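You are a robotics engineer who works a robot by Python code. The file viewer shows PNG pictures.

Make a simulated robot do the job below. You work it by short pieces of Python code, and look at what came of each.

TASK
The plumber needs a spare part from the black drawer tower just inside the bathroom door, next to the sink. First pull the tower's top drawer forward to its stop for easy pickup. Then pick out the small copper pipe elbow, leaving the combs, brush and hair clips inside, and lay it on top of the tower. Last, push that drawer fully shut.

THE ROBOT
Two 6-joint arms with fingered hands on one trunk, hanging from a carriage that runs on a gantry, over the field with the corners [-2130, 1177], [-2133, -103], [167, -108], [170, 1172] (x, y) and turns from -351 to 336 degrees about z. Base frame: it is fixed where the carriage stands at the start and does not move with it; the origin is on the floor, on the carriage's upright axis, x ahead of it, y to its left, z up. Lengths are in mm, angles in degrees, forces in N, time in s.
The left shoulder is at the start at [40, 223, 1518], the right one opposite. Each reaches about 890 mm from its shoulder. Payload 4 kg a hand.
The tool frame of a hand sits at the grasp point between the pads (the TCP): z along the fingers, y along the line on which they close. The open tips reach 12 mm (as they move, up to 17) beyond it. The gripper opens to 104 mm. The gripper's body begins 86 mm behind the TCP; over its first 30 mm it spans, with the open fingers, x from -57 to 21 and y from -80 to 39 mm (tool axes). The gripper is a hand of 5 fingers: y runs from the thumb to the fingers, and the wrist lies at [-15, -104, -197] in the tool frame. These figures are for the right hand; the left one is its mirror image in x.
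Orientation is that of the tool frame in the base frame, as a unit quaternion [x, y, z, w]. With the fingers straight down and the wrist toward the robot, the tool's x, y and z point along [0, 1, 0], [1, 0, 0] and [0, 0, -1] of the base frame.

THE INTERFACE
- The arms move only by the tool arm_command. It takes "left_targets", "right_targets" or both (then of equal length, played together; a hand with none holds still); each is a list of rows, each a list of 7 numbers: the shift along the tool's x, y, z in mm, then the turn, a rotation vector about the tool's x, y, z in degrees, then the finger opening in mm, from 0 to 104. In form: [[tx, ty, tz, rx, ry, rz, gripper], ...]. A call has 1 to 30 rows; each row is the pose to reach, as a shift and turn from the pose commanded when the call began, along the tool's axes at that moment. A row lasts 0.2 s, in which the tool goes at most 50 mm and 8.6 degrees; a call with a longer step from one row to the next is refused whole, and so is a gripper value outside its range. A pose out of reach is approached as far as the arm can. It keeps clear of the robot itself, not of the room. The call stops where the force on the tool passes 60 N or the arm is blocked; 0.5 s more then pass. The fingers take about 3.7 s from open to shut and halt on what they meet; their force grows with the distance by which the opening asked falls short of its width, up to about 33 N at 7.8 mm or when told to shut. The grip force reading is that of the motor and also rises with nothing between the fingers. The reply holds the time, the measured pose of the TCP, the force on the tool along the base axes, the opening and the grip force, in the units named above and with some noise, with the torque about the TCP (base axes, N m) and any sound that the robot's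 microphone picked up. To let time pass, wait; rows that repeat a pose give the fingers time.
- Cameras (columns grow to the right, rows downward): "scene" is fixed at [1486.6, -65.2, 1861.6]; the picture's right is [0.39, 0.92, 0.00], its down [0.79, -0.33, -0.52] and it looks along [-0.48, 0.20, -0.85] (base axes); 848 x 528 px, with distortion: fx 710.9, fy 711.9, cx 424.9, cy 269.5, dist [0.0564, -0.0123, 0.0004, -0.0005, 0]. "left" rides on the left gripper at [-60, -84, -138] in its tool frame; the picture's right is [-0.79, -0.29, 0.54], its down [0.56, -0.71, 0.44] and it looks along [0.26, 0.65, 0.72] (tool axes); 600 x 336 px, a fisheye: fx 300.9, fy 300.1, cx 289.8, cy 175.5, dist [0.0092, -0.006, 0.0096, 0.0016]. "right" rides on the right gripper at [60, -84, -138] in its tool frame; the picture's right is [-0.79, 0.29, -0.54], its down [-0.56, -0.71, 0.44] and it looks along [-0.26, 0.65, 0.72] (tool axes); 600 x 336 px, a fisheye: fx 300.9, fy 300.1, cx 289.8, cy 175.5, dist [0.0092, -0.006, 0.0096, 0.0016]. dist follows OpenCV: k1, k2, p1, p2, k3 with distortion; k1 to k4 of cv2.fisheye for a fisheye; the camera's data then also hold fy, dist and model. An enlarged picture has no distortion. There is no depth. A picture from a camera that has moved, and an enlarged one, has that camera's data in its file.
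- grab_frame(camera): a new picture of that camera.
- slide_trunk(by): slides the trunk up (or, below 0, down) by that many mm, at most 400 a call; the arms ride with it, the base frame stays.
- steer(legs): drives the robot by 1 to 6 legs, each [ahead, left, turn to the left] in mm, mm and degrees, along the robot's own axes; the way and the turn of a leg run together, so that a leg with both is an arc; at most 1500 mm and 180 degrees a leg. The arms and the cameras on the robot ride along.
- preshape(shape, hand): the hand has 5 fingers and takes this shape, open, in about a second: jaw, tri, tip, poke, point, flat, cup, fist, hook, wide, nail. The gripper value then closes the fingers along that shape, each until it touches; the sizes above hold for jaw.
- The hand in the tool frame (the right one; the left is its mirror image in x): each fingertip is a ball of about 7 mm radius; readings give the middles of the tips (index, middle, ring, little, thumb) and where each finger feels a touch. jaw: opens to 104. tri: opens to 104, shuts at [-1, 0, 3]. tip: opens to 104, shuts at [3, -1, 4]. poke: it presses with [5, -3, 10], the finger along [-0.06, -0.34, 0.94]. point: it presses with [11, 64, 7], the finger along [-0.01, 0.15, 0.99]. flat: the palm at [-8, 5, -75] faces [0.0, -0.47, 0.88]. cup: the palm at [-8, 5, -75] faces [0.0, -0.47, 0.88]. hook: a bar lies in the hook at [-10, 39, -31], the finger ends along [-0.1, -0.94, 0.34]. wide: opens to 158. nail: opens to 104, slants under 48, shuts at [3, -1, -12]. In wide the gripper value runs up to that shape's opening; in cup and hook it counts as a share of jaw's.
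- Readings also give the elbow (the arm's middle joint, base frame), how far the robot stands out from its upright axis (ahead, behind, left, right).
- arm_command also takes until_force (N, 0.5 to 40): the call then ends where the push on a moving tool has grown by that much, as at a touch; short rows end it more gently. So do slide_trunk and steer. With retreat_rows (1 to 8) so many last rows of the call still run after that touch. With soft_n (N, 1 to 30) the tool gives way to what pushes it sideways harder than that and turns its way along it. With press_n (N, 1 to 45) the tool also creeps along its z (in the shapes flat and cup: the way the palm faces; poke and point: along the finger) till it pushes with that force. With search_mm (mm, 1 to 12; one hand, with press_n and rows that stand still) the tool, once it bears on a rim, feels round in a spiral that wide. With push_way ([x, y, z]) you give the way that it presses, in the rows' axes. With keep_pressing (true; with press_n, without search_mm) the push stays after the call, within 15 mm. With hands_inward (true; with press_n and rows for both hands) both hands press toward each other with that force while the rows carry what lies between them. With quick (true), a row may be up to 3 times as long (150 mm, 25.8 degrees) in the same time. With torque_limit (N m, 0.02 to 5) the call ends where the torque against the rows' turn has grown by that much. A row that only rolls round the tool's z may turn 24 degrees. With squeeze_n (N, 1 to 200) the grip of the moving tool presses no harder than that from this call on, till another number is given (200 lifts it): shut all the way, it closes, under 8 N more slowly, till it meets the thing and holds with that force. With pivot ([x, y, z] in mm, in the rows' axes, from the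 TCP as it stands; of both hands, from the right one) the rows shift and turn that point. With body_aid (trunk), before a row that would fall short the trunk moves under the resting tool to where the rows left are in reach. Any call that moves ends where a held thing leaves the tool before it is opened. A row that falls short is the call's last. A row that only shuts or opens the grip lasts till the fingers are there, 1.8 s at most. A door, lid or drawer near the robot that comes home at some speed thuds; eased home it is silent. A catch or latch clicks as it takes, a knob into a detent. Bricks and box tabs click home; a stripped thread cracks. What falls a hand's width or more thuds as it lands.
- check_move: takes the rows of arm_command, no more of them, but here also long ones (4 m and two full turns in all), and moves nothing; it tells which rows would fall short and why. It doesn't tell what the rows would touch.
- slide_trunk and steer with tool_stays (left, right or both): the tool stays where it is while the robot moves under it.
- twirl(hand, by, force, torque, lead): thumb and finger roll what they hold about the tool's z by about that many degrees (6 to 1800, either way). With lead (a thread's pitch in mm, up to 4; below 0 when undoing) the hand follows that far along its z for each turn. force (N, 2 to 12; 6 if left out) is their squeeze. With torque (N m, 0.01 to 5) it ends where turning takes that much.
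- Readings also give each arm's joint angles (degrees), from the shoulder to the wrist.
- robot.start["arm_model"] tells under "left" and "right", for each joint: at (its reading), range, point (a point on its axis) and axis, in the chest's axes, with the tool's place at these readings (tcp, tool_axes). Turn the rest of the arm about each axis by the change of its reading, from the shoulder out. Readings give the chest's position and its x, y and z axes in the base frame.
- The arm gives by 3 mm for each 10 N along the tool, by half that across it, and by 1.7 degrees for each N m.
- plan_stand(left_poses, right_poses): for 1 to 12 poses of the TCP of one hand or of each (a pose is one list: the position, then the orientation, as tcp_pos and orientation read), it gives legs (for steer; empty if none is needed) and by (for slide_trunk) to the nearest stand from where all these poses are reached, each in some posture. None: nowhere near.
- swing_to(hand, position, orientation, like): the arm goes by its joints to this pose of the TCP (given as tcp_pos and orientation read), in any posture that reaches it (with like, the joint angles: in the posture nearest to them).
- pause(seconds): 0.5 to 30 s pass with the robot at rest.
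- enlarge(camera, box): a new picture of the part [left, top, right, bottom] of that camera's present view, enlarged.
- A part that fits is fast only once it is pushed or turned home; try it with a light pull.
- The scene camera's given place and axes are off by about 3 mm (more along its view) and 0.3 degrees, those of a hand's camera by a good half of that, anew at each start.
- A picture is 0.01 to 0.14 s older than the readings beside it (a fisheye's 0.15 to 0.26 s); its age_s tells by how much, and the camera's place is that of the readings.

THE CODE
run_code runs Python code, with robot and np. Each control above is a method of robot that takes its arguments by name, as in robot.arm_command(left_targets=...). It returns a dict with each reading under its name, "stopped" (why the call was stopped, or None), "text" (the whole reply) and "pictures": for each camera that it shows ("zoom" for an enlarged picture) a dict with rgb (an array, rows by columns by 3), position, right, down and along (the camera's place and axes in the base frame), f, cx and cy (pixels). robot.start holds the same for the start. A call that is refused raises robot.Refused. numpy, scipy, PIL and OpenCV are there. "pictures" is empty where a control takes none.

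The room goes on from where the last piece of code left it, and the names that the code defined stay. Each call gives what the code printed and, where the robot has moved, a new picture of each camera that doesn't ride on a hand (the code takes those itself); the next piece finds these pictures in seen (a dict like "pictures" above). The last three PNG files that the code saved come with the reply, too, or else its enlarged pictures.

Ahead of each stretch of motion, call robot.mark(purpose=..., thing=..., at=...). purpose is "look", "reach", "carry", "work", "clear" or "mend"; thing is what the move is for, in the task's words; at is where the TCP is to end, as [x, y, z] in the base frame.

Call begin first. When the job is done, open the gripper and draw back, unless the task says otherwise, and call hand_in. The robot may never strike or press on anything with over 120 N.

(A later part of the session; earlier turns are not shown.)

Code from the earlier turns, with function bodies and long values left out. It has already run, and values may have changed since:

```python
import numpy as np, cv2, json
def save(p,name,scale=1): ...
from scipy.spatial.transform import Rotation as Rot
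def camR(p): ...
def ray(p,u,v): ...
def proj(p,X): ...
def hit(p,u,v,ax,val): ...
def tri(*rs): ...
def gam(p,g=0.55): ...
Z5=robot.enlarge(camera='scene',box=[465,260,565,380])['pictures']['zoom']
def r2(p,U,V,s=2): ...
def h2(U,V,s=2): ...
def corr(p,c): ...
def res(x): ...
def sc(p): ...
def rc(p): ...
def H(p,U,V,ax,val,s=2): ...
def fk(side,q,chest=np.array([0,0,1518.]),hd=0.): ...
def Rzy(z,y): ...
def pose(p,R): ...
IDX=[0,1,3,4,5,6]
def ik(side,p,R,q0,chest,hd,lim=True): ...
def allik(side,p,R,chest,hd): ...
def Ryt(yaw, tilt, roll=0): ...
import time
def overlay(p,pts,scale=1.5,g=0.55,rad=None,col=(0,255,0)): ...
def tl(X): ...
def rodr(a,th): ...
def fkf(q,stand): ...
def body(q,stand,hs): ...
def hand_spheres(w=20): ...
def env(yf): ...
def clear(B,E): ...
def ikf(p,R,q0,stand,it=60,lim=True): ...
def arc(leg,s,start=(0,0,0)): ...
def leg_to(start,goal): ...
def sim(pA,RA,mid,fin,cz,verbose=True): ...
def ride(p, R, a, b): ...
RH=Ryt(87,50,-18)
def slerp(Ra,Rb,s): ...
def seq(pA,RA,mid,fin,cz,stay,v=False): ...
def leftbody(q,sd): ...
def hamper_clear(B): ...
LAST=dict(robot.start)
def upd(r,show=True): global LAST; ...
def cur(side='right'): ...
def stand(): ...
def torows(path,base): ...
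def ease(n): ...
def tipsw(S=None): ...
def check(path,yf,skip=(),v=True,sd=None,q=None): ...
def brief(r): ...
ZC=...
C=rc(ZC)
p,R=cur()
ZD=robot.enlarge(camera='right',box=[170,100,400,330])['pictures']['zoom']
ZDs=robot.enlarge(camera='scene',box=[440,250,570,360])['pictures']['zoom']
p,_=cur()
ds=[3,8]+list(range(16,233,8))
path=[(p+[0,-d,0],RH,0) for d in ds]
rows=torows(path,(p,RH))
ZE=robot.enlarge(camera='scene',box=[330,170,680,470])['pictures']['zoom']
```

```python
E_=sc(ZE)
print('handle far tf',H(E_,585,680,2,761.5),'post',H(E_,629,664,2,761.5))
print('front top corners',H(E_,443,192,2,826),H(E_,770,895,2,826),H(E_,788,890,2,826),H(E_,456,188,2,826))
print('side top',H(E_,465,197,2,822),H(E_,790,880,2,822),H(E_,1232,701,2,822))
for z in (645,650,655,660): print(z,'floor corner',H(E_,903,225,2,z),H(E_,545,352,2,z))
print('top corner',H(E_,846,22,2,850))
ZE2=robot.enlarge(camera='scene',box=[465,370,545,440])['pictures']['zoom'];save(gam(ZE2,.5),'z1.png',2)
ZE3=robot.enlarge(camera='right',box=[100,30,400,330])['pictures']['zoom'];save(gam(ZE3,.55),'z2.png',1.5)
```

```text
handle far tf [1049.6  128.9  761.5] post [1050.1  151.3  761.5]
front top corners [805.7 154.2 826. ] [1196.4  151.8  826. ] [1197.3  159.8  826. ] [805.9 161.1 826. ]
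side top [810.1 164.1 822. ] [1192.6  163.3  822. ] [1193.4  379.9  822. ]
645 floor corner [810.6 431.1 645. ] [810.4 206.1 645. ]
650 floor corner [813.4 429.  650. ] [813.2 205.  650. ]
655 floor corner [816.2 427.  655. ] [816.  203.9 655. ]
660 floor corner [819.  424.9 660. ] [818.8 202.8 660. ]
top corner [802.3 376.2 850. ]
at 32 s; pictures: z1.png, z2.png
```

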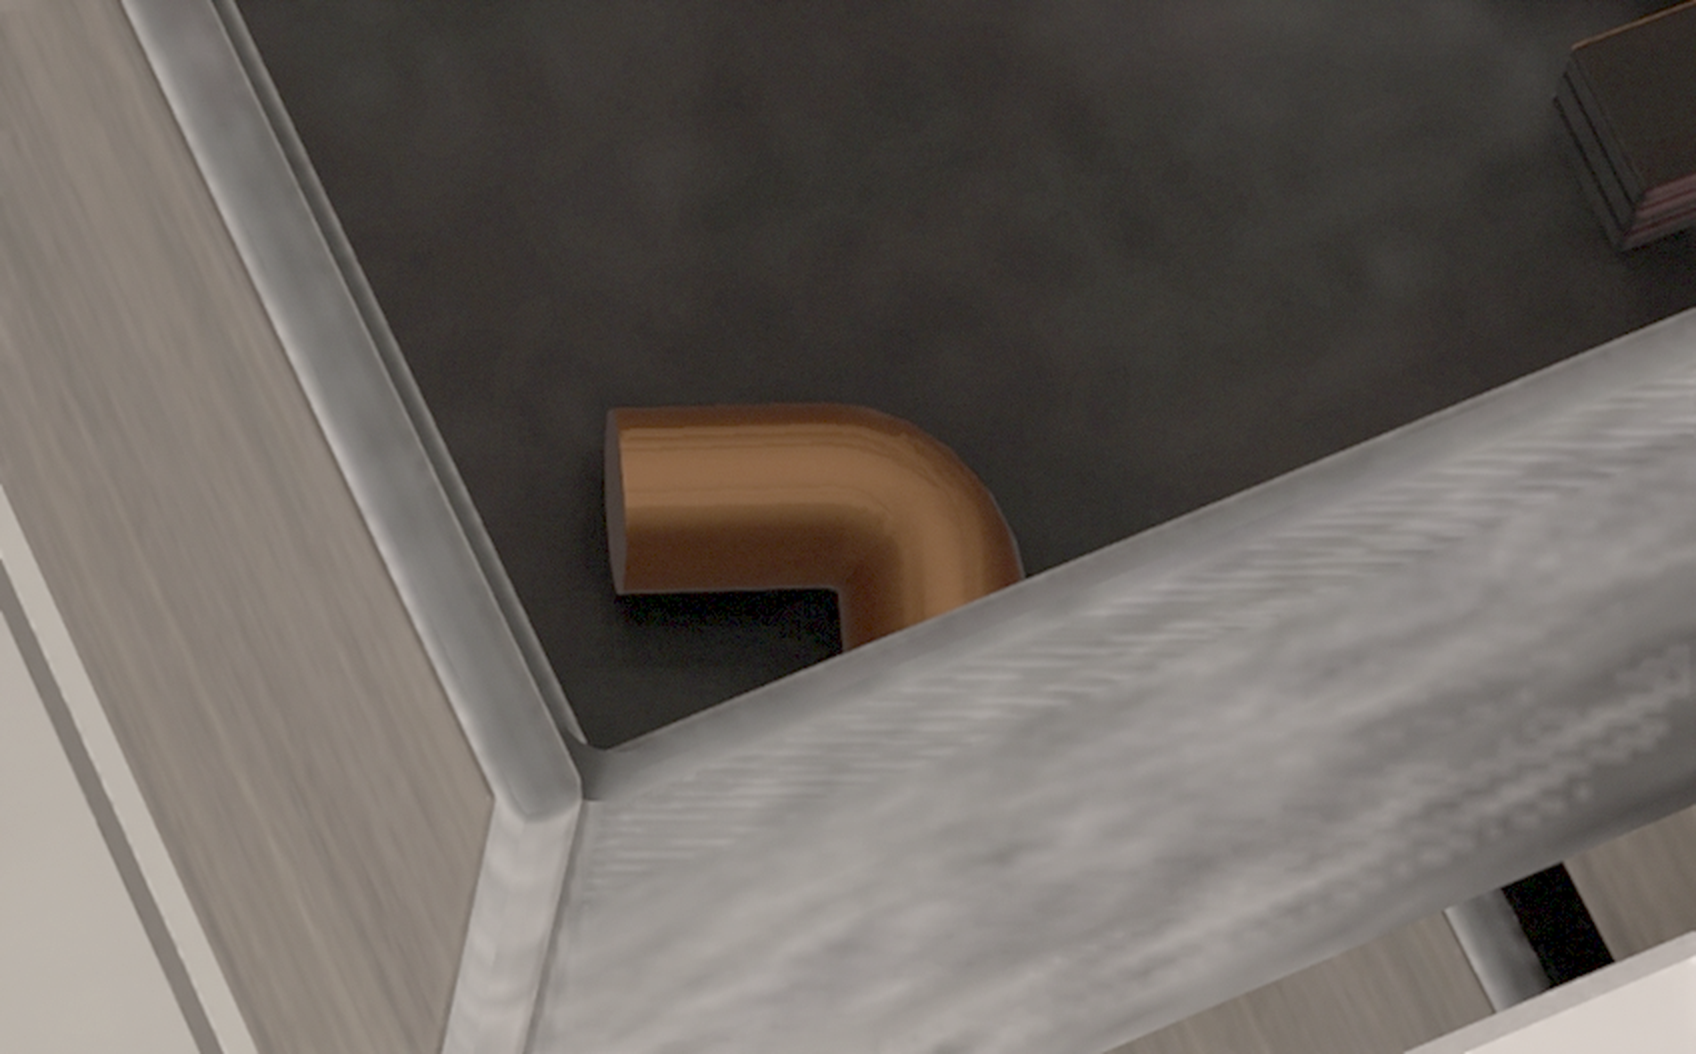

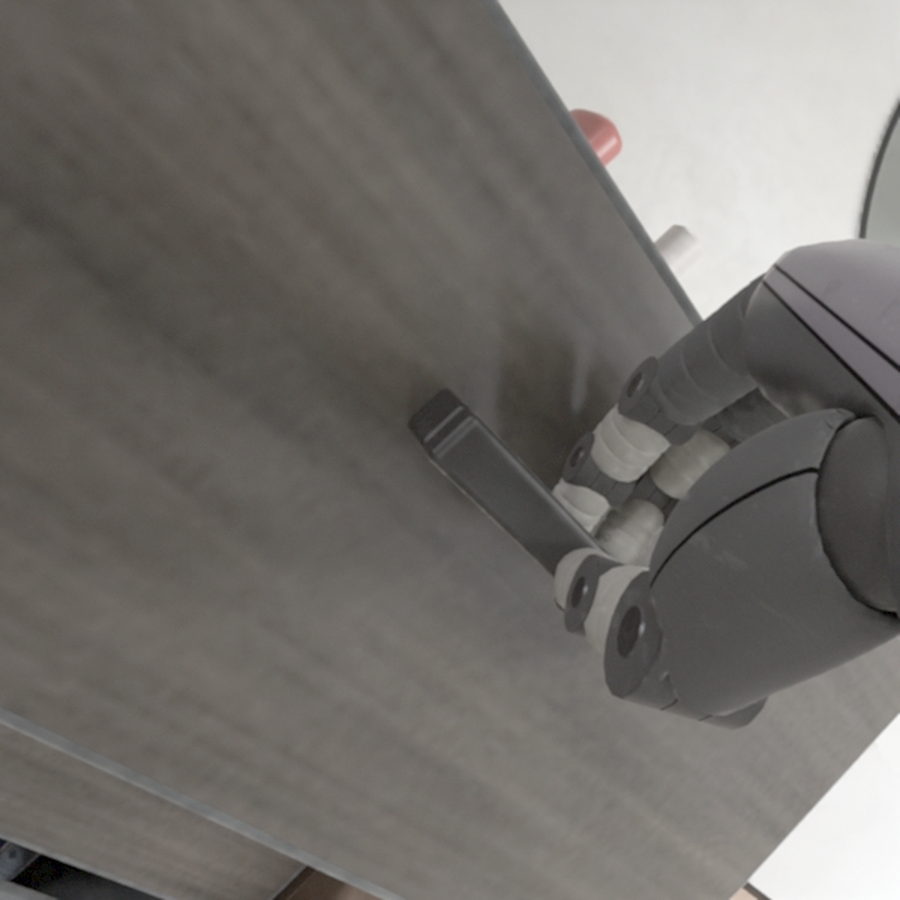

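```python
E2=sc(ZE2)
e1=H(E2,616,501,2,660);eb=H(E2,838,496,2,660);ec=H(E2,928,494,2,660);e2b=H(E2,935,600,2,660)
print(e1,eb,ec,e2b,H(E2,838,588,2,660),'dia',185/2/ZE2['f']*((e1-E2['position'])@E2['along']))
u1=(ec-e1)/np.linalg.norm(ec-e1);u2=np.array([u1[1],-u1[0],0]);print(np.degrees(np.arctan2(u1[1],u1[0])),'end2',ec+u2*np.linalg.norm(ec-e1))
print('inner corner',H(E2,597,750,2,821))
print('brush handle',H(E_,710,685,2,655),H(E_,893,610,2,655),'clips',H(E_,997,700,2,650),H(E_,1035,772,2,650))
def env(yf):
    return {'front':[805,yf,642,1198,yf+13,827],'nside':[808,yf,644,815,yf+280,823],'fside':[1189,yf,644,1196,yf+280,823],'floor':[809,yf,640,1197,yf+280,649],
    'bar':[950,yf-24.5,749,1051,yf-17,761.5],'lower':[787,350,0,1217,670,638],'h2':[952,335,548,1053,360,565],'top':[787,374,835,1217,670,850],'npost':[786,372,0,804,392,852],'fpost':[1198,372,0,1217,392,912],'rail':[1198,372,850,1217,670,912],
    'sink':[1245,198,0,1900,670,801],'wall':[508,320,0,642,2000,2200],'wall2':[508,-2000,0,642,-515,2200],'bwall':[600,672,0,2000,800,2200],
    'white':[828,393,850,860,452,970],'red':[988,437,850,1024,497,970],'can':[1092,462,850,1136,506,990],'ring':[1146,413,850,1196,463,857],'hamper':[160,310,0,508,680,760],'hook':[390,355,870,508,600,930]}
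YF=152
print(Ryt(0,0,10)@[-15,-104,-197])
```

```text
[1120.   214.8  660. ] [1129.4  239.   660. ] [1133.2  248.8  660. ] [1145.2  243.9  660. ] [1139.5  234.1  660. ] dia 21.59260889273645
68.76430209356462 end2 [1167.2  235.6  660. ]
inner corner [1192.   164.5  821. ]
brush handle [1034.7  206.3  655. ] [1032.8  312.8  655. ] clips [1097.6  341.3  650. ] [1140.2  340.8  650. ]
[-104.   -49.   191.4]
at 32 s; pictures: none, as the robot has not moved
```

```python
hand_jaw=hand_spheres
def hand_tri(w=20):
    S=hand_jaw(w).copy()
    for k,(m_,p,t) in zip((2,3),[([-29,23,-79],[-28,15,-35],[-26,-12,-50]),([-47,15,-85],[-46,8,-48],[-44,-14,-58])]):
        for i,s in enumerate(np.linspace(0,1,4)): S[9*k+i,:3]=np.array(m_)*(1-s)+np.array(p)*s
        for i,s in enumerate(np.linspace(0,1,5)): S[9*k+4+i,:3]=np.array(p)*(1-s)+np.array(t)*s
    return S
G=e1+u1*10+[0,0,2];hs=hand_tri(38);E={k:b for k,b in env(YF).items() if k!='floor'}
out=[]
for hd in (56,60,64,68):
 for cy in (140,165,190):
  for cz in (985,1014):
   sd=[163,cy,cz,hd]
   for yaw in (-21,-15):
    for tilt in (4,8,12):
     for roll in (-4,-8,-12):
      R=Ryt(yaw,tilt,roll);p=G-R@[0,0,4]
      q,e=ikf(p,R,[35,48,0,45,0,-55,55],sd,80)
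      if e>0.5 or q[3]<28: continue
      c=clear(body(q,sd,hs)[2],E);ks=sorted(c,key=lambda k:c[k][0])[:3]
      out.append((c[ks[0]][0],sd,(yaw,tilt,roll),q[IDX].round().tolist(),[(k,c[k]) for k in ks]))
print(len(out))
for o in out:
    if o[2][0]==-21 and o[2][2]==-8: print(o)
```

```text
33
(-43.5, [163, 190, 985, 68], (-21, 12, -8), [40.0, 50.0, 33.0, -10.0, -63.0, 60.0], [('nside', (-43.5, 76)), ('front', (15.4, 30)), ('top', (18.7, 81))])
at 32 s; pictures: none, as the robot has not moved
```

```python
ZArm=robot.enlarge(camera='scene',box=[100,0,460,400])['pictures']['zoom']
p,R,B=body(LAST['right_joint angles'],stand(),hand_jaw(12));print(p,cur()[0],len(hs))
save(overlay(sc(ZArm),B[56:,:3],2,rad=B[56:,3]),'z1.png')
```

```text
[999.8 123.  753.7] [999.4 122.9 753.6] 68
at 32 s; pictures: z1.png
```

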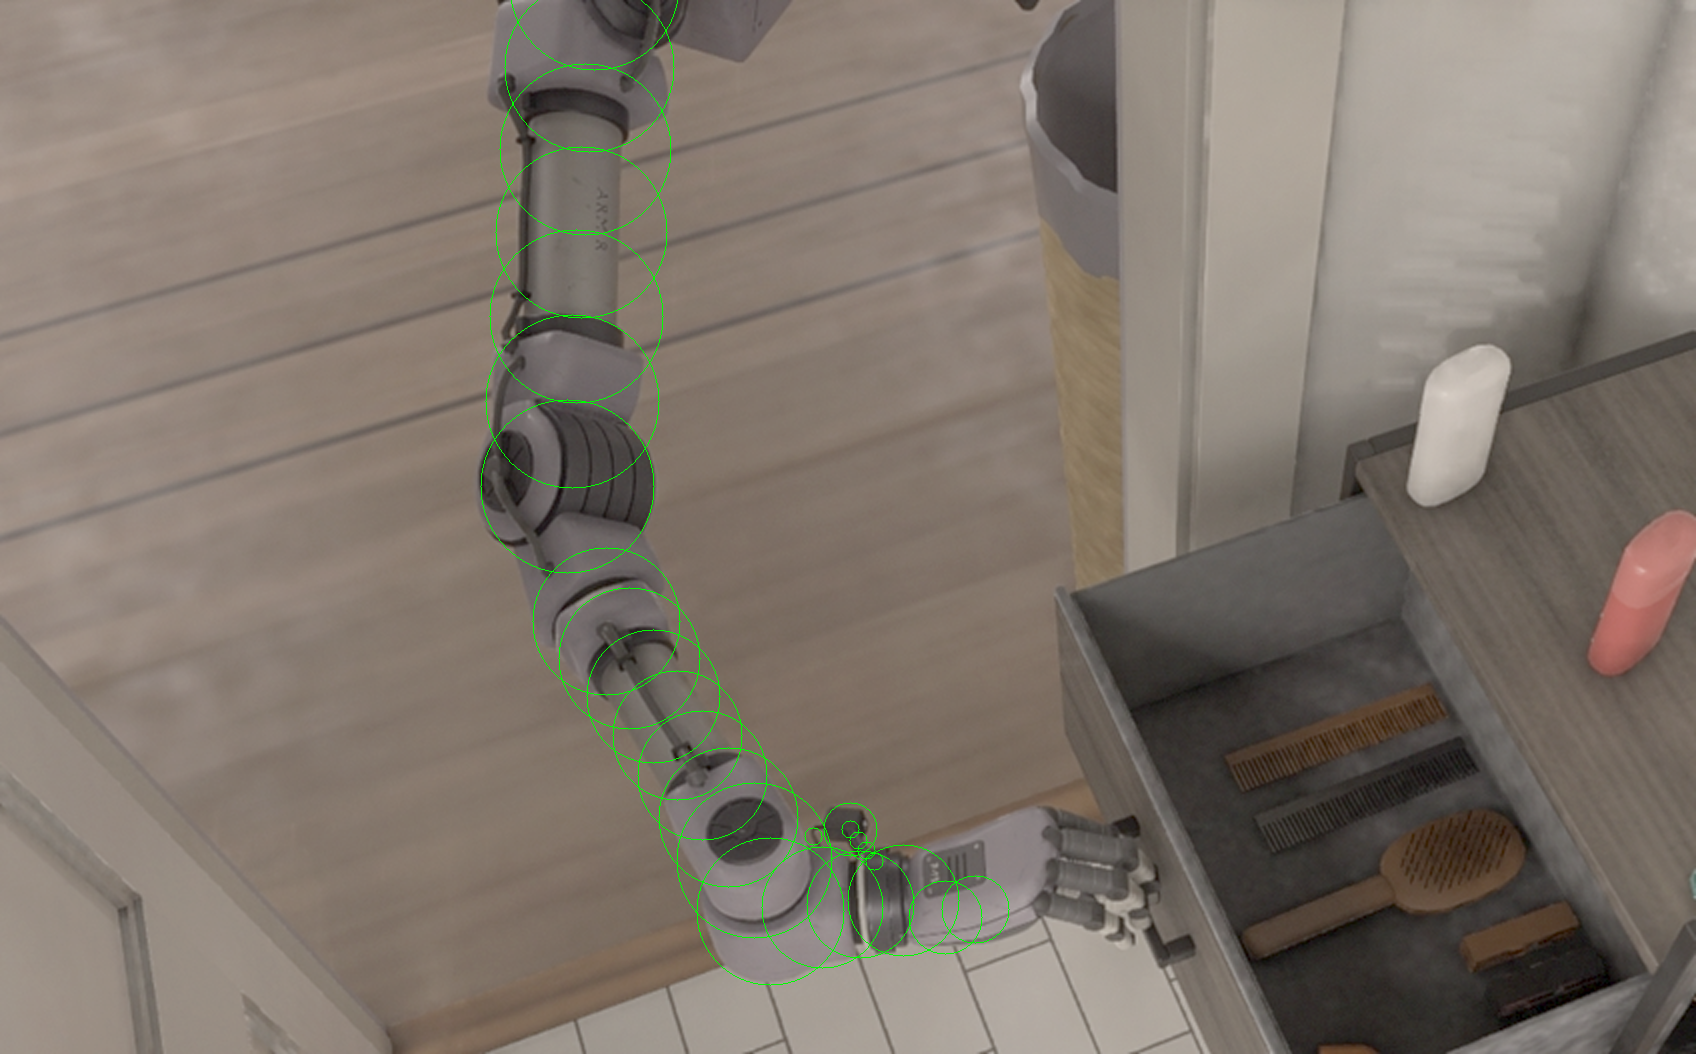

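```python
def body(q,stand,hs):
    p,R,P,fe=fkf(q,stand)
    s=np.linspace(0,1,7)[:,None]
    A=np.c_[P[1]*(1-s)+P[3]*s,[65,60,42,40,42,55,60]]
    s=np.linspace(-0.2,1,13)[:,None]
    B=np.c_[P[4]*(1-s)+fe*s,np.array([52,48,44,42,38,35,34,34,35,38,42,45,46])]
    return p,R,np.vstack([np.c_[hs[:,:3]@R.T+p,hs[:,3]],A,B])
out=[];t0=time.time()
for hd in (64,68,72,76,80,84):
 for cy in (135,165,195):
  for cz in (1014,1040,1065,1090):
   sd=[164,cy,cz,hd]
   for yaw in (-21,-15):
    for tilt in (6,10,14):
     for roll in (-4,-8):
      R=Ryt(yaw,tilt,roll);p=G-R@[0,0,4]
      q,e=ikf(p,R,[25,55,0,40,0,-50,60],sd,60)
      if e>0.5 or q[3]<24: continue
      c=clear(body(q,sd,hs)[2],E);ks=sorted(c,key=lambda k:c[k][0])[:3]
      if c[ks[0]][0]<5: continue
      q2=q.copy();up=0
      for dz in range(20,241,20):
          q3,e=ikf(p+[0,0,dz],R,q2,sd,40)
          if e>0.5: break
          up=dz;q2=q3
      out.append((sd,(yaw,tilt,roll),q[IDX].round().astype(int).tolist(),up,q2[IDX].round().astype(int).tolist(),[(k,c[k]) for k in ks]))
print(len(out),time.time()-t0)
for o in out: print(o)
```

```text
, (-15, 6, -4), [-15, 72, 47, 40, -50, 75], 20, [-31, 81, 53, 51, -46, 83], [('front', (6.5, 27)), ('nside', (17.9, 78)), ('fside', (19.2, 12))])
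([164, 195, 1040, 80], (-15, 10, -4), [-23, 74, 52, 37, -48, 86], 0, [-23, 74, 52, 37, -48, 86], [('front', (8.2, 27)), ('nside', (16.8, 79)), ('fside', (22.3, 12))])
([164, 195, 1040, 80], (-15, 14, -4), [-28, 74, 55, 31, -47, 95], 0, [-28, 74, 55, 31, -47, 95], [('front', (5.3, 80)), ('nside', (11.5, 80)), ('fside', (25.5, 12))])
([164, 195, 1065, 80], (-15, 6, -4), [-2, 66, 38, 32, -49, 68], 40, [-25, 78, 51, 47, -48, 80], [('front', (6.5, 27)), ('nside', (9.9, 79)), ('fside', (19.2, 12))])
([164, 195, 1090, 80], (-15, 6, -4), [13, 60, 24, 23, -43, 61], 60, [-21, 75, 50, 45, -49, 78], [('front', (6.5, 27)), ('nside', (10.8, 79)), ('fside', (19.2, 12))])
([164, 135, 1014, 84], (-15, 6, -4), [-20, 77, 49, 46, -52, 79], 0, [-20, 77, 49, 46, -52, 79], [('front', (6.5, 27)), ('fside', (19.2, 12)), ('nside', (20.6, 78))])
([164, 135, 1014, 84], (-15, 10, -4), [-35, 82, 54, 47, -48, 93], 0, [-35, 82, 54, 47, -48, 93], [('front', (8.2, 27)), ('fside', (22.3, 12)), ('nside', (30.6, 80))])
([164, 165, 1014, 84], (-21, 6, -4), [-31, 81, 50, 54, -51, 87], 0, [-31, 81, 50, 54, -51, 87], [('front', (7.2, 54)), ('fside', (21.2, 12)), ('nside', (36.2, 79))])
([164, 165, 1014, 84], (-21, 10, -8), [-17, 74, 47, 37, -59, 83], 0, [-17, 74, 47, 37, -59, 83], [('nside', (5.2, 78)), ('front', (9.2, 77)), ('fside', (23.2, 12))])
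([164, 165, 1014, 84], (-15, 6, -8), [-29, 80, 49, 52, -51, 80], 0, [-29, 80, 49, 52, -51, 80], [('front', (12.2, 30)), ('fside', (18.5, 12)), ('nside', (33.3, 79))])
([164, 165, 1040, 84], (-21, 6, -4), [-9, 71, 41, 38, -54, 77], 20, [-24, 77, 47, 49, -53, 84], [('front', (7.2, 54)), ('nside', (12.0, 78)), ('fside', (21.2, 12))])
([164, 165, 1040, 84], (-21, 10, -4), [-18, 72, 46, 36, -54, 87], 20, [-38, 82, 53, 50, -49, 97], [('front', (9.5, 54)), ('nside', (11.5, 79)), ('fside', (24.2, 12))])
([164, 165, 1040, 84], (-21, 14, -4), [-23, 72, 50, 31, -54, 95], 0, [-23, 72, 50, 31, -54, 95], [('nside', (6.2, 79)), ('front', (7.4, 79)), ('fside', (27.3, 12))])
([164, 165, 1040, 84], (-15, 6, -4), [-25, 75, 47, 47, -47, 80], 0, [-25, 75, 47, 47, -47, 80], [('front', (6.5, 27)), ('fside', (19.2, 12)), ('nside', (30.8, 79))])
([164, 165, 1040, 84], (-15, 6, -8), [-9, 70, 40, 37, -53, 70], 20, [-22, 77, 47, 47, -53, 77], [('nside', (10.7, 78)), ('front', (12.1, 30)), ('fside', (18.5, 12))])
([164, 165, 1040, 84], (-15, 10, -4), [-35, 78, 52, 44, -44, 93], 0, [-35, 78, 52, 44, -44, 93], [('front', (8.2, 27)), ('fside', (22.3, 12)), ('nside', (32.0, 80))])
([164, 165, 1040, 84], (-15, 10, -8), [-19, 72, 47, 35, -52, 81], 20, [-39, 82, 53, 49, -48, 92], [('nside', (11.5, 79)), ('front', (12.2, 78)), ('fside', (21.6, 12))])
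([164, 165, 1040, 84], (-15, 14, -4), [-42, 79, 55, 39, -44, 104], 0, [-42, 79, 55, 39, -44, 104], [('front', (9.9, 27)), ('fside', (25.6, 12)), ('nside', (27.2, 81))])
([164, 165, 1040, 84], (-15, 14, -8), [-24, 73, 50, 31, -52, 90], 0, [-24, 73, 50, 31, -52, 90], [('front', (7.6, 79)), ('nside', (7.9, 79)), ('fside', (24.9, 12))])
([164, 165, 1065, 84], (-21, 6, -4), [6, 64, 28, 27, -51, 70], 40, [-19, 75, 46, 45, -54, 82], [('nside', (7.0, 78)), ('front', (7.2, 54)), ('fside', (21.2, 12))])
([164, 165, 1065, 84], (-15, 6, -4), [-8, 68, 38, 36, -48, 72], 20, [-21, 74, 45, 45, -48, 78], [('front', (6.5, 27)), ('nside', (16.5, 79)), ('fside', (19.2, 12))])
([164, 165, 1065, 84], (-15, 6, -8), [7, 64, 28, 26, -50, 63], 40, [-18, 75, 45, 44, -53, 75], [('nside', (6.2, 78)), ('front', (12.1, 30)), ('fside', (18.5, 12))])
([164, 165, 1065, 84], (-15, 10, -4), [-17, 69, 44, 33, -47, 83], 20, [-30, 75, 50, 41, -46, 90], [('front', (8.2, 27)), ('nside', (13.1, 79)), ('fside', (22.3, 12))])
([164, 165, 1065, 84], (-15, 14, -4), [-22, 69, 47, 27, -47, 92], 20, [-36, 76, 53, 36, -45, 100], [('front', (5.0, 80)), ('nside', (6.0, 80)), ('fside', (25.5, 12))])
([164, 165, 1090, 84], (-15, 10, -4), [-3, 63, 33, 24, -44, 76], 40, [-26, 73, 49, 39, -46, 88], [('nside', (5.9, 79)), ('front', (8.2, 27)), ('fside', (22.3, 12))])
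([164, 195, 1014, 84], (-21, 6, -8), [-37, 82, 48, 59, -50, 85], 0, [-37, 82, 48, 59, -50, 85], [('front', (13.2, 30)), ('fside', (20.3, 12)), ('top', (32.4, 67))])
([164, 195, 1040, 84], (-21, 6, -4), [-30, 77, 46, 52, -48, 85], 0, [-30, 77, 46, 52, -48, 85], [('front', (7.2, 54)), ('fside', (21.2, 12)), ('nside', (37.7, 79))])
([164, 195, 1040, 84], (-21, 6, -8), [-10, 71, 38, 39, -55, 73], 20, [-27, 78, 46, 51, -53, 81], [('front', (13.2, 30)), ('nside', (13.4, 78)), ('fside', (20.2, 12))])
([164, 195, 1040, 84], (-21, 10, -4), [-42, 80, 52, 50, -45, 98], 0, [-42, 80, 52, 50, -45, 98], [('front', (9.5, 54)), ('fside', (24.2, 12)), ('nside', (39.3, 81))])
([164, 195, 1040, 84], (-21, 10, -8), [-21, 73, 45, 38, -54, 84], 0, [-21, 73, 45, 38, -54, 84], [('front', (14.7, 30)), ('nside', (15.4, 79)), ('fside', (23.2, 12))])
([164, 195, 1040, 84], (-21, 14, -4), [-49, 82, 55, 45, -44, 109], 0, [-49, 82, 55, 45, -44, 109], [('front', (11.9, 54)), ('fside', (27.4, 12)), ('nside', (34.8, 81))])
([164, 195, 1040, 84], (-21, 14, -8), [-27, 73, 49, 34, -54, 93], 0, [-27, 73, 49, 34, -54, 93], [('nside', (11.8, 79)), ('front', (16.2, 30)), ('fside', (26.4, 12))])
([164, 195, 1040, 84], (-15, 6, -8), [-30, 77, 46, 50, -47, 79], 0, [-30, 77, 46, 50, -47, 79], [('front', (12.2, 30)), ('fside', (18.5, 12)), ('nside', (35.9, 79))])
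([164, 195, 1040, 84], (-15, 10, -8), [-43, 80, 52, 49, -43, 93], 0, [-43, 80, 52, 49, -43, 93], [('front', (13.2, 30)), ('fside', (21.6, 12)), ('nside', (39.3, 81))])
([164, 195, 1065, 84], (-21, 6, -4), [-11, 68, 36, 38, -49, 76], 20, [-26, 75, 45, 48, -49, 83], [('front', (7.2, 54)), ('nside', (19.6, 79)), ('fside', (21.2, 12))])
([164, 195, 1065, 84], (-21, 10, -4), [-19, 69, 43, 35, -49, 87], 20, [-35, 77, 50, 45, -47, 95], [('front', (9.5, 54)), ('nside', (16.8, 79)), ('fside', (24.2, 12))])
([164, 195, 1065, 84], (-21, 14, -4), [-24, 69, 46, 30, -49, 95], 20, [-40, 78, 53, 40, -47, 104], [('nside', (9.9, 80)), ('front', (11.9, 54)), ('fside', (27.3, 12))])
([164, 195, 1065, 84], (-15, 6, -4), [-24, 72, 43, 46, -43, 78], 20, [-45, 81, 50, 59, -38, 89], [('front', (6.5, 27)), ('fside', (19.2, 12)), ('nside', (32.7, 79))])
([164, 195, 1065, 84], (-15, 6, -8), [-10, 68, 36, 37, -48, 69], 20, [-25, 74, 44, 47, -48, 77], [('front', (12.1, 30)), ('nside', (18.5, 79)), ('fside', (18.5, 12))])
([164, 195, 1065, 84], (-15, 10, -4), [-32, 73, 48, 41, -41, 90], 0, [-32, 73, 48, 41, -41, 90], [('front', (8.2, 27)), ('fside', (22.3, 12)), ('nside', (29.3, 80))])
([164, 195, 1065, 84], (-15, 10, -8), [-20, 70, 43, 35, -47, 81], 20, [-36, 77, 50, 45, -45, 89], [('front', (13.2, 30)), ('nside', (16.7, 79)), ('fside', (21.6, 12))])
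([164, 195, 1065, 84], (-15, 14, -4), [-37, 73, 51, 34, -41, 100], 0, [-37, 73, 51, 34, -41, 100], [('front', (9.9, 27)), ('nside', (21.6, 81)), ('fside', (25.5, 12))])
([164, 195, 1065, 84], (-15, 14, -8), [-25, 70, 47, 29, -47, 90], 20, [-42, 78, 53, 40, -45, 100], [('nside', (10.5, 80)), ('front', (14.3, 30)), ('fside', (24.9, 12))])
([164, 195, 1090, 84], (-21, 10, -4), [-4, 63, 31, 25, -46, 79], 40, [-30, 75, 48, 42, -48, 92], [('nside', (7.4, 79)), ('front', (9.5, 54)), ('fside', (24.2, 12))])
([164, 195, 1090, 84], (-15, 6, -4), [-6, 65, 31, 36, -42, 68], 40, [-38, 78, 48, 54, -40, 85], [('front', (6.5, 27)), ('fside', (19.2, 12)), ('nside', (20.7, 79))])
([164, 195, 1090, 84], (-15, 10, -4), [-16, 66, 38, 31, -42, 81], 40, [-50, 82, 53, 50, -36, 101], [('front', (8.2, 27)), ('nside', (15.3, 80)), ('fside', (22.3, 12))])
([164, 195, 1090, 84], (-15, 10, -8), [-4, 63, 31, 25, -45, 73], 40, [-31, 75, 48, 42, -46, 87], [('nside', (7.3, 79)), ('front', (13.2, 30)), ('fside', (21.6, 12))])
([164, 195, 1090, 84], (-15, 14, -4), [-21, 66, 42, 25, -41, 91], 20, [-33, 71, 49, 32, -42, 98], [('nside', (6.9, 80)), ('front', (9.9, 27)), ('fside', (25.5, 12))])
at 32 s; pictures: none, as the robot has not moved
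```

```python
from scipy.optimize import minimize
def cleararr(B,E):
    bx=np.array(list(E.values()),float);c=(bx[:,:3]+bx[:,3:])/2;h=(bx[:,3:]-bx[:,:3])/2
    d=np.abs(B[:,None,:3]-c[None])-h[None]
    return np.linalg.norm(np.maximum(d,0),axis=2)+np.minimum(d.max(2),0)-B[:,3:4]
for hd in (64,68,72,76,80):
    oo=sorted([o for o in out if o[0][3]==hd],key=lambda o:-o[5][0][1][0])[:4]
    for o in oo: print(o)
out2=[]
for hd in (66,70,74,78):
 for cy in (200,220,240,260):
  for cz in (1020,1040,1060):
   sd=[164,cy,cz,hd]
   for yaw in (-21,-17):
    for tilt in (4,7,10):
     for roll in (-7,-10):
      R=Ryt(yaw,tilt,roll);p=G-R@[0,0,4]
      q,e=ikf(p,R,[5,65,0,40,20,-50,70],sd,60)
      if e>0.5 or q[3]<30 or q[1]>75: continue
      c=clear(body(q,sd,hs)[2],E);ks=sorted(c,key=lambda k:c[k][0])[:4]
      out2.append((min(c['front'][0]*1.3,c['nside'][0],c['wall'][0]/2,c['top'][0]),sd,(yaw,tilt,roll),q[IDX].round().astype(int).tolist(),[(k,c[k]) for k in ks],c['wall']))
for hd in (66,70,74,78):
    for o in sorted([o for o in out2 if o[1][3]==hd],key=lambda o:-o[0])[:4]: print(o[1:])
```

```text
([164, 195, 1014, 80], (-15, 14, -8), [-38, 82, 58, 40, -50, 97], 0, [-38, 82, 58, 40, -50, 97], [('front', (14.3, 30)), ('nside', (23.1, 80)), ('fside', (24.9, 12))])
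([164, 195, 1014, 80], (-15, 10, -8), [-27, 78, 54, 41, -52, 85], 0, [-27, 78, 54, 41, -52, 85], [('front', (13.2, 30)), ('nside', (18.9, 79)), ('fside', (21.6, 12))])
([164, 195, 1014, 80], (-21, 14, -4), [-33, 80, 57, 38, -53, 100], 0, [-33, 80, 57, 38, -53, 100], [('front', (11.9, 54)), ('nside', (18.0, 80)), ('fside', (27.3, 12))])
([164, 195, 1014, 80], (-15, 6, -8), [-14, 75, 48, 41, -55, 73], 0, [-14, 75, 48, 41, -55, 73], [('front', (11.4, 78)), ('nside', (11.6, 78)), ('fside', (18.5, 12))])
([164, 240, 1040, 66], (-17, 10, -7), [33, 51, 31, -2, -53, 57], [('nside', (-31.8, 79)), ('front', (12.6, 30)), ('fside', (22.3, 12)), ('top', (24.8, 87))], (58.9, 74))
([164, 260, 1040, 66], (-17, 10, -7), [28, 53, 35, 2, -54, 57], [('nside', (-32.1, 79)), ('front', (12.6, 30)), ('fside', (22.3, 12)), ('top', (25.0, 87))], (56.9, 73))
([164, 240, 1020, 66], (-17, 7, -7), [36, 52, 32, 1, -57, 52], [('nside', (-33.3, 78)), ('front', (11.8, 30)), ('top', (18.7, 87)), ('fside', (20.0, 12))], (57.8, 73))
([164, 260, 1020, 66], (-17, 7, -7), [31, 55, 35, 6, -58, 52], [('nside', (-34.1, 78)), ('front', (11.8, 30)), ('top', (19.0, 87)), ('fside', (20.0, 12))], (55.6, 73))
([164, 260, 1020, 70], (-21, 4, -7), [30, 59, 30, 11, -59, 54], [('nside', (-20.2, 78)), ('top', (10.4, 87)), ('front', (10.6, 54)), ('fside', (19.0, 12))], (37.8, 73))
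([164, 260, 1040, 70], (-21, 7, -7), [26, 57, 31, 9, -56, 59], [('nside', (-20.5, 78)), ('front', (12.4, 54)), ('top', (14.9, 87)), ('fside', (21.2, 12))], (40.4, 73))
([164, 260, 1040, 70], (-17, 7, -7), [20, 59, 36, 14, -55, 57], [('nside', (-20.7, 78)), ('front', (11.8, 30)), ('fside', (20.0, 12)), ('top', (23.1, 87))], (58.5, 73))
([164, 260, 1020, 70], (-17, 4, -7), [23, 61, 36, 17, -59, 52], [('nside', (-21.0, 78)), ('front', (10.5, 27)), ('fside', (17.8, 12)), ('top', (18.5, 87))], (55.7, 73))
([164, 260, 1020, 74], (-17, 10, -7), [-12, 72, 52, 31, -54, 76], [('nside', (-2.3, 79)), ('front', (3.2, 77)), ('fside', (22.3, 12)), ('top', (41.6, 87))], (57.2, 69))
([164, 260, 1020, 74], (-17, 7, -7), [-6, 71, 48, 33, -56, 69], [('nside', (-3.0, 78)), ('front', (5.0, 77)), ('fside', (20.0, 12)), ('top', (33.2, 87))], (55.5, 69))
([164, 260, 1040, 74], (-17, 4, -7), [10, 65, 37, 27, -55, 58], [('nside', (-3.3, 78)), ('front', (10.5, 27)), ('fside', (17.8, 12)), ('top', (22.9, 87))], (50.7, 69))
([164, 260, 1060, 74], (-17, 7, -7), [8, 62, 36, 22, -51, 62], [('nside', (-3.8, 78)), ('front', (11.8, 30)), ('fside', (20.0, 12)), ('top', (27.4, 87))], (51.2, 69))
([164, 260, 1060, 78], (-17, 7, -7), [-12, 69, 41, 36, -48, 72], [('front', (11.8, 30)), ('nside', (15.0, 79)), ('fside', (20.0, 12)), ('top', (35.4, 87))], (41.3, 69))
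([164, 260, 1040, 78], (-21, 7, -7), [-14, 72, 44, 38, -53, 76], [('front', (12.4, 54)), ('nside', (14.6, 78)), ('fside', (21.2, 12)), ('top', (29.1, 87))], (41.1, 69))
([164, 260, 1040, 78], (-21, 10, -7), [-21, 73, 48, 36, -52, 83], [('front', (13.7, 30)), ('nside', (13.9, 79)), ('fside', (23.5, 12)), ('top', (36.7, 67))], (42.5, 69))
([164, 260, 1040, 78], (-17, 4, -7), [-15, 73, 43, 45, -50, 68], [('front', (10.5, 27)), ('fside', (17.8, 12)), ('nside', (23.2, 78)), ('top', (31.8, 87))], (40.9, 69))
at 32 s; pictures: none, as the robot has not moved
```

```python
out3=[];t0=time.time()
for hd in (58,62,66,70,74,78):
 for cy in (135,170,205):
  for cz in (830,870,910,950):
   sd=[164,cy,cz,hd]
   for yaw in (-20,):
    for tilt in (8,12):
     for roll in (-8,):
      R=Ryt(yaw,tilt,roll);p=G-R@[0,0,4];seen_=[]
      for s0 in ([-50,115,0,45,120,-40,70],[-50,115,0,45,-50,30,-120],[-50,100,0,50,70,-45,90],[-55,125,0,45,-20,30,160],[-55,125,0,45,160,-30,20]):
       q,e=ikf(p,R,s0,sd,80)
       if e>0.5 or q[3]<26 or any(np.abs(q-x).max()<3 for x in seen_): continue
       seen_.append(q)
       c=clear(body(q,sd,hs)[2],E);ks=sorted(c,key=lambda k:c[k][0])[:3]
       if c[ks[0]][0]<5: continue
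       q2=q.copy();up=0
       for dz in range(20,241,20):
          q3,e=ikf(p+[0,0,dz],R,q2,sd,40)
          if e>0.5: break
          up=dz;q2=q3
       out3.append((sd,tilt,q[IDX].round().astype(int).tolist(),up,q2[IDX].round().astype(int).tolist(),[(k,c[k][0]) for k in ks]))
print(len(out3),time.time()-t0)
for o in out3: print(*o)
```

```text
e', 15.0), ('fside', 24.5)]
[164, 205, 870, 70] 12 [-46, 111, 38, -91, 50, -117] 240 [-37, 123, 13, -76, 68, -149] [('front', 15.1), ('fside', 24.5), ('top', 39.8)]
[164, 205, 910, 70] 8 [-51, 110, 60, 76, -49, 90] 240 [-29, 120, 47, 88, -68, 61] [('front', 13.7), ('fside', 21.4), ('top', 35.0)]
[164, 205, 910, 70] 8 [-60, 112, 31, -72, 46, -124] 240 [-42, 121, 12, -70, 68, -150] [('front', 13.7), ('fside', 21.4), ('top', 35.0)]
[164, 205, 910, 70] 12 [-48, 107, 63, 65, -52, 97] 240 [-23, 116, 55, 75, -70, 68] [('front', 15.1), ('fside', 24.5), ('nside', 32.4)]
[164, 205, 910, 70] 12 [-56, 112, 37, -84, 45, -115] 240 [-31, 120, 25, -86, 65, -140] [('front', 15.1), ('fside', 24.5), ('top', 39.8)]
[164, 205, 950, 70] 8 [-62, 113, 57, 81, -42, 94] 240 [-27, 115, 53, 81, -67, 67] [('front', 13.7), ('fside', 21.4), ('top', 35.0)]
[164, 205, 950, 70] 12 [-60, 110, 61, 70, -44, 103] 240 [-21, 112, 59, 69, -70, 73] [('front', 15.1), ('fside', 24.5), ('top', 39.8)]
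[164, 135, 830, 74] 8 [-42, 113, 56, 81, -59, 82] 160 [-40, 123, 37, 98, -68, 59] [('front', 13.8), ('nside', 14.9), ('fside', 21.4)]
[164, 135, 830, 74] 8 [-52, 115, 26, -74, 56, -129] 120 [-48, 120, 11, -68, 67, -144] [('front', 13.7), ('fside', 21.4), ('top', 35.0)]
[164, 135, 830, 74] 12 [-46, 114, 33, -86, 56, -120] 180 [-48, 123, 5, -69, 69, -148] [('front', 15.1), ('fside', 24.5), ('top', 39.8)]
[164, 135, 870, 74] 8 [-49, 113, 56, 82, -54, 86] 200 [-40, 123, 37, 98, -68, 59] [('front', 13.7), ('fside', 21.4), ('nside', 30.8)]
[164, 135, 870, 74] 8 [-59, 115, 26, -70, 52, -126] 160 [-48, 120, 11, -68, 67, -144] [('front', 13.7), ('fside', 21.4), ('top', 35.0)]
[164, 135, 870, 74] 12 [-46, 110, 60, 72, -56, 93] 240 [-36, 125, 38, 92, -69, 61] [('front', 15.1), ('nside', 22.1), ('fside', 24.5)]
[164, 135, 870, 74] 12 [-54, 114, 32, -82, 51, -117] 220 [-48, 123, 5, -69, 69, -148] [('front', 15.1), ('fside', 24.5), ('top', 39.8)]
[164, 135, 910, 74] 8 [-59, 114, 54, 86, -48, 90] 240 [-40, 123, 37, 98, -68, 59] [('front', 13.7), ('fside', 21.4), ('top', 35.0)]
[164, 135, 910, 74] 12 [-56, 112, 59, 75, -50, 98] 240 [-31, 120, 48, 83, -69, 69] [('front', 15.1), ('fside', 24.5), ('nside', 35.1)]
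[164, 135, 910, 74] 12 [-64, 115, 31, -75, 47, -116] 240 [-41, 122, 15, -77, 67, -141] [('front', 15.1), ('fside', 24.5), ('top', 39.8)]
[164, 170, 830, 74] 8 [-40, 110, 32, -87, 57, -128] 160 [-42, 119, 8, -71, 69, -150] [('front', 13.7), ('fside', 21.4), ('top', 35.0)]
[164, 170, 830, 74] 12 [-34, 109, 38, -99, 58, -120] 200 [-37, 121, 10, -78, 69, -149] [('front', 15.1), ('fside', 24.5), ('top', 39.8)]
[164, 170, 870, 74] 8 [-37, 104, 60, 70, -59, 85] 240 [-37, 123, 30, 99, -70, 51] [('front', 13.7), ('nside', 20.7), ('fside', 21.4)]
[164, 170, 870, 74] 8 [-48, 109, 31, -82, 53, -125] 200 [-42, 119, 8, -71, 69, -150] [('front', 13.7), ('fside', 21.4), ('top', 35.0)]
[164, 170, 870, 74] 12 [-43, 109, 37, -94, 53, -116] 240 [-37, 121, 10, -78, 69, -149] [('front', 15.1), ('fside', 24.5), ('top', 39.8)]
[164, 170, 910, 74] 8 [-48, 106, 58, 74, -52, 90] 240 [-27, 117, 45, 85, -70, 62] [('front', 13.7), ('fside', 21.4), ('top', 35.0)]
[164, 170, 910, 74] 8 [-58, 110, 30, -74, 48, -123] 240 [-42, 119, 8, -71, 69, -150] [('front', 13.7), ('fside', 21.4), ('top', 35.0)]
[164, 170, 910, 74] 12 [-45, 104, 62, 64, -55, 96] 240 [-20, 114, 53, 72, -73, 68] [('front', 15.1), ('fside', 24.5), ('nside', 29.3)]
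[164, 170, 910, 74] 12 [-54, 110, 35, -87, 48, -114] 240 [-29, 118, 23, -89, 67, -139] [('front', 15.1), ('fside', 24.5), ('top', 39.8)]
[164, 170, 950, 74] 8 [-61, 110, 56, 81, -44, 94] 240 [-24, 113, 52, 77, -70, 67] [('front', 13.7), ('fside', 21.4), ('top', 35.0)]
[164, 170, 950, 74] 12 [-58, 108, 60, 70, -47, 102] 240 [-18, 109, 58, 66, -73, 72] [('front', 15.1), ('fside', 24.5), ('top', 39.8)]
[164, 205, 830, 74] 8 [-24, 104, 36, -102, 60, -128] 180 [-34, 118, 9, -77, 70, -153] [('front', 13.7), ('fside', 21.4), ('nside', 29.4)]
[164, 205, 830, 74] 12 [-13, 100, 43, -118, 64, -123] 220 [-30, 120, 10, -82, 70, -153] [('front', 13.9), ('nside', 17.8), ('fside', 24.5)]
[164, 205, 870, 74] 8 [-33, 103, 35, -97, 55, -125] 220 [-34, 118, 9, -77, 70, -153] [('front', 13.7), ('fside', 21.4), ('top', 35.0)]
[164, 205, 870, 74] 12 [-24, 101, 42, -112, 58, -118] 240 [-24, 118, 19, -90, 69, -147] [('front', 15.1), ('fside', 24.5), ('top', 39.8)]
[164, 205, 910, 74] 8 [-33, 96, 60, 61, -59, 85] 240 [-16, 112, 49, 74, -74, 60] [('front', 13.7), ('nside', 21.3), ('fside', 21.4)]
[164, 205, 910, 74] 8 [-46, 104, 34, -87, 49, -123] 240 [-28, 116, 17, -85, 69, -148] [('front', 13.7), ('fside', 21.4), ('top', 35.0)]
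[164, 205, 910, 74] 12 [-40, 103, 39, -101, 50, -114] 240 [-17, 114, 29, -100, 68, -139] [('front', 15.1), ('fside', 24.5), ('top', 39.8)]
[164, 205, 950, 74] 8 [-51, 102, 59, 70, -48, 93] 240 [-12, 106, 55, 66, -75, 64] [('front', 13.7), ('fside', 21.4), ('top', 35.0)]
[164, 205, 950, 74] 8 [-62, 107, 31, -73, 42, -122] 240 [-22, 112, 26, -94, 67, -141] [('front', 13.7), ('fside', 21.4), ('top', 35.0)]
[164, 205, 950, 74] 12 [-47, 99, 62, 59, -51, 99] 60 [-7, 83, 62, 36, -72, 77] [('front', 15.1), ('fside', 24.5), ('nside', 36.0)]
[164, 205, 950, 74] 12 [-58, 106, 36, -87, 42, -112] 240 [-13, 110, 35, -107, 68, -134] [('front', 15.1), ('fside', 24.5), ('top', 39.8)]
[164, 135, 830, 78] 8 [-38, 108, 29, -89, 59, -127] 140 [-38, 116, 12, -78, 69, -146] [('front', 13.7), ('fside', 21.4), ('top', 35.0)]
[164, 135, 830, 78] 12 [-31, 106, 36, -102, 60, -120] 180 [-32, 118, 14, -85, 69, -144] [('front', 15.2), ('fside', 24.5), ('nside', 35.6)]
[164, 135, 870, 78] 8 [-34, 101, 58, 68, -62, 84] 220 [-31, 119, 36, 90, -71, 57] [('front', 8.0), ('nside', 14.4), ('fside', 21.4)]
[164, 135, 870, 78] 8 [-46, 107, 29, -84, 55, -125] 180 [-38, 116, 12, -78, 69, -146] [('front', 13.7), ('fside', 21.4), ('top', 35.0)]
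[164, 135, 870, 78] 12 [-40, 106, 35, -97, 55, -116] 220 [-32, 118, 14, -85, 69, -144] [('front', 15.1), ('fside', 24.5), ('top', 39.8)]
[164, 135, 910, 78] 8 [-46, 104, 57, 73, -54, 89] 240 [-27, 116, 42, 83, -72, 61] [('front', 13.7), ('fside', 21.4), ('top', 35.0)]
[164, 135, 910, 78] 8 [-58, 108, 28, -74, 49, -123] 220 [-38, 116, 12, -78, 69, -146] [('front', 13.7), ('fside', 21.4), ('top', 35.0)]
[164, 135, 910, 78] 12 [-42, 101, 60, 63, -58, 95] 240 [-18, 112, 51, 70, -75, 68] [('front', 15.1), ('fside', 24.5), ('nside', 25.0)]
[164, 135, 910, 78] 12 [-53, 108, 33, -87, 49, -114] 240 [-28, 117, 20, -91, 68, -139] [('front', 15.1), ('fside', 24.5), ('top', 39.8)]
[164, 135, 950, 78] 8 [-61, 108, 54, 82, -46, 93] 240 [-22, 111, 49, 75, -72, 67] [('front', 13.7), ('fside', 21.4), ('top', 35.0)]
[164, 135, 950, 78] 12 [-57, 105, 58, 70, -48, 101] 240 [-15, 107, 56, 63, -75, 72] [('front', 15.1), ('fside', 24.5), ('top', 39.8)]
[164, 170, 830, 78] 8 [-16, 100, 35, -110, 64, -128] 180 [-38, 116, 2, -75, 71, -155] [('front', 13.7), ('nside', 18.8), ('fside', 21.4)]
[164, 170, 870, 78] 8 [-26, 100, 34, -104, 59, -125] 220 [-38, 116, 2, -75, 71, -155] [('front', 13.7), ('fside', 21.4), ('top', 35.0)]
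[164, 170, 910, 78] 8 [-42, 102, 32, -91, 51, -122] 240 [-27, 115, 15, -87, 70, -148] [('front', 13.7), ('fside', 21.4), ('top', 35.0)]
[164, 170, 910, 78] 12 [-34, 99, 38, -107, 54, -114] 20 [-20, 97, 40, -118, 59, -117] [('front', 15.1), ('fside', 24.5), ('top', 39.8)]
[164, 170, 950, 78] 8 [-47, 98, 57, 68, -51, 91] 40 [-22, 89, 58, 53, -65, 81] [('front', 13.7), ('fside', 21.4), ('top', 35.0)]
[164, 170, 950, 78] 8 [-61, 104, 29, -75, 44, -122] 240 [-19, 111, 24, -98, 69, -141] [('front', 13.7), ('fside', 21.4), ('top', 35.0)]
[164, 170, 950, 78] 12 [-42, 94, 60, 56, -55, 96] 20 [-25, 88, 60, 46, -64, 88] [('front', 15.1), ('fside', 24.5), ('nside', 30.1)]
[164, 170, 950, 78] 12 [-56, 104, 34, -89, 45, -112] 60 [-20, 97, 40, -118, 59, -117] [('front', 15.1), ('fside', 24.5), ('top', 39.8)]
[164, 205, 950, 78] 8 [-43, 97, 33, -94, 47, -122] 0 [-43, 97, 33, -94, 47, -122] [('front', 13.7), ('fside', 21.4), ('top', 35.0)]
at 32 s; pictures: none, as the robot has not moved
```

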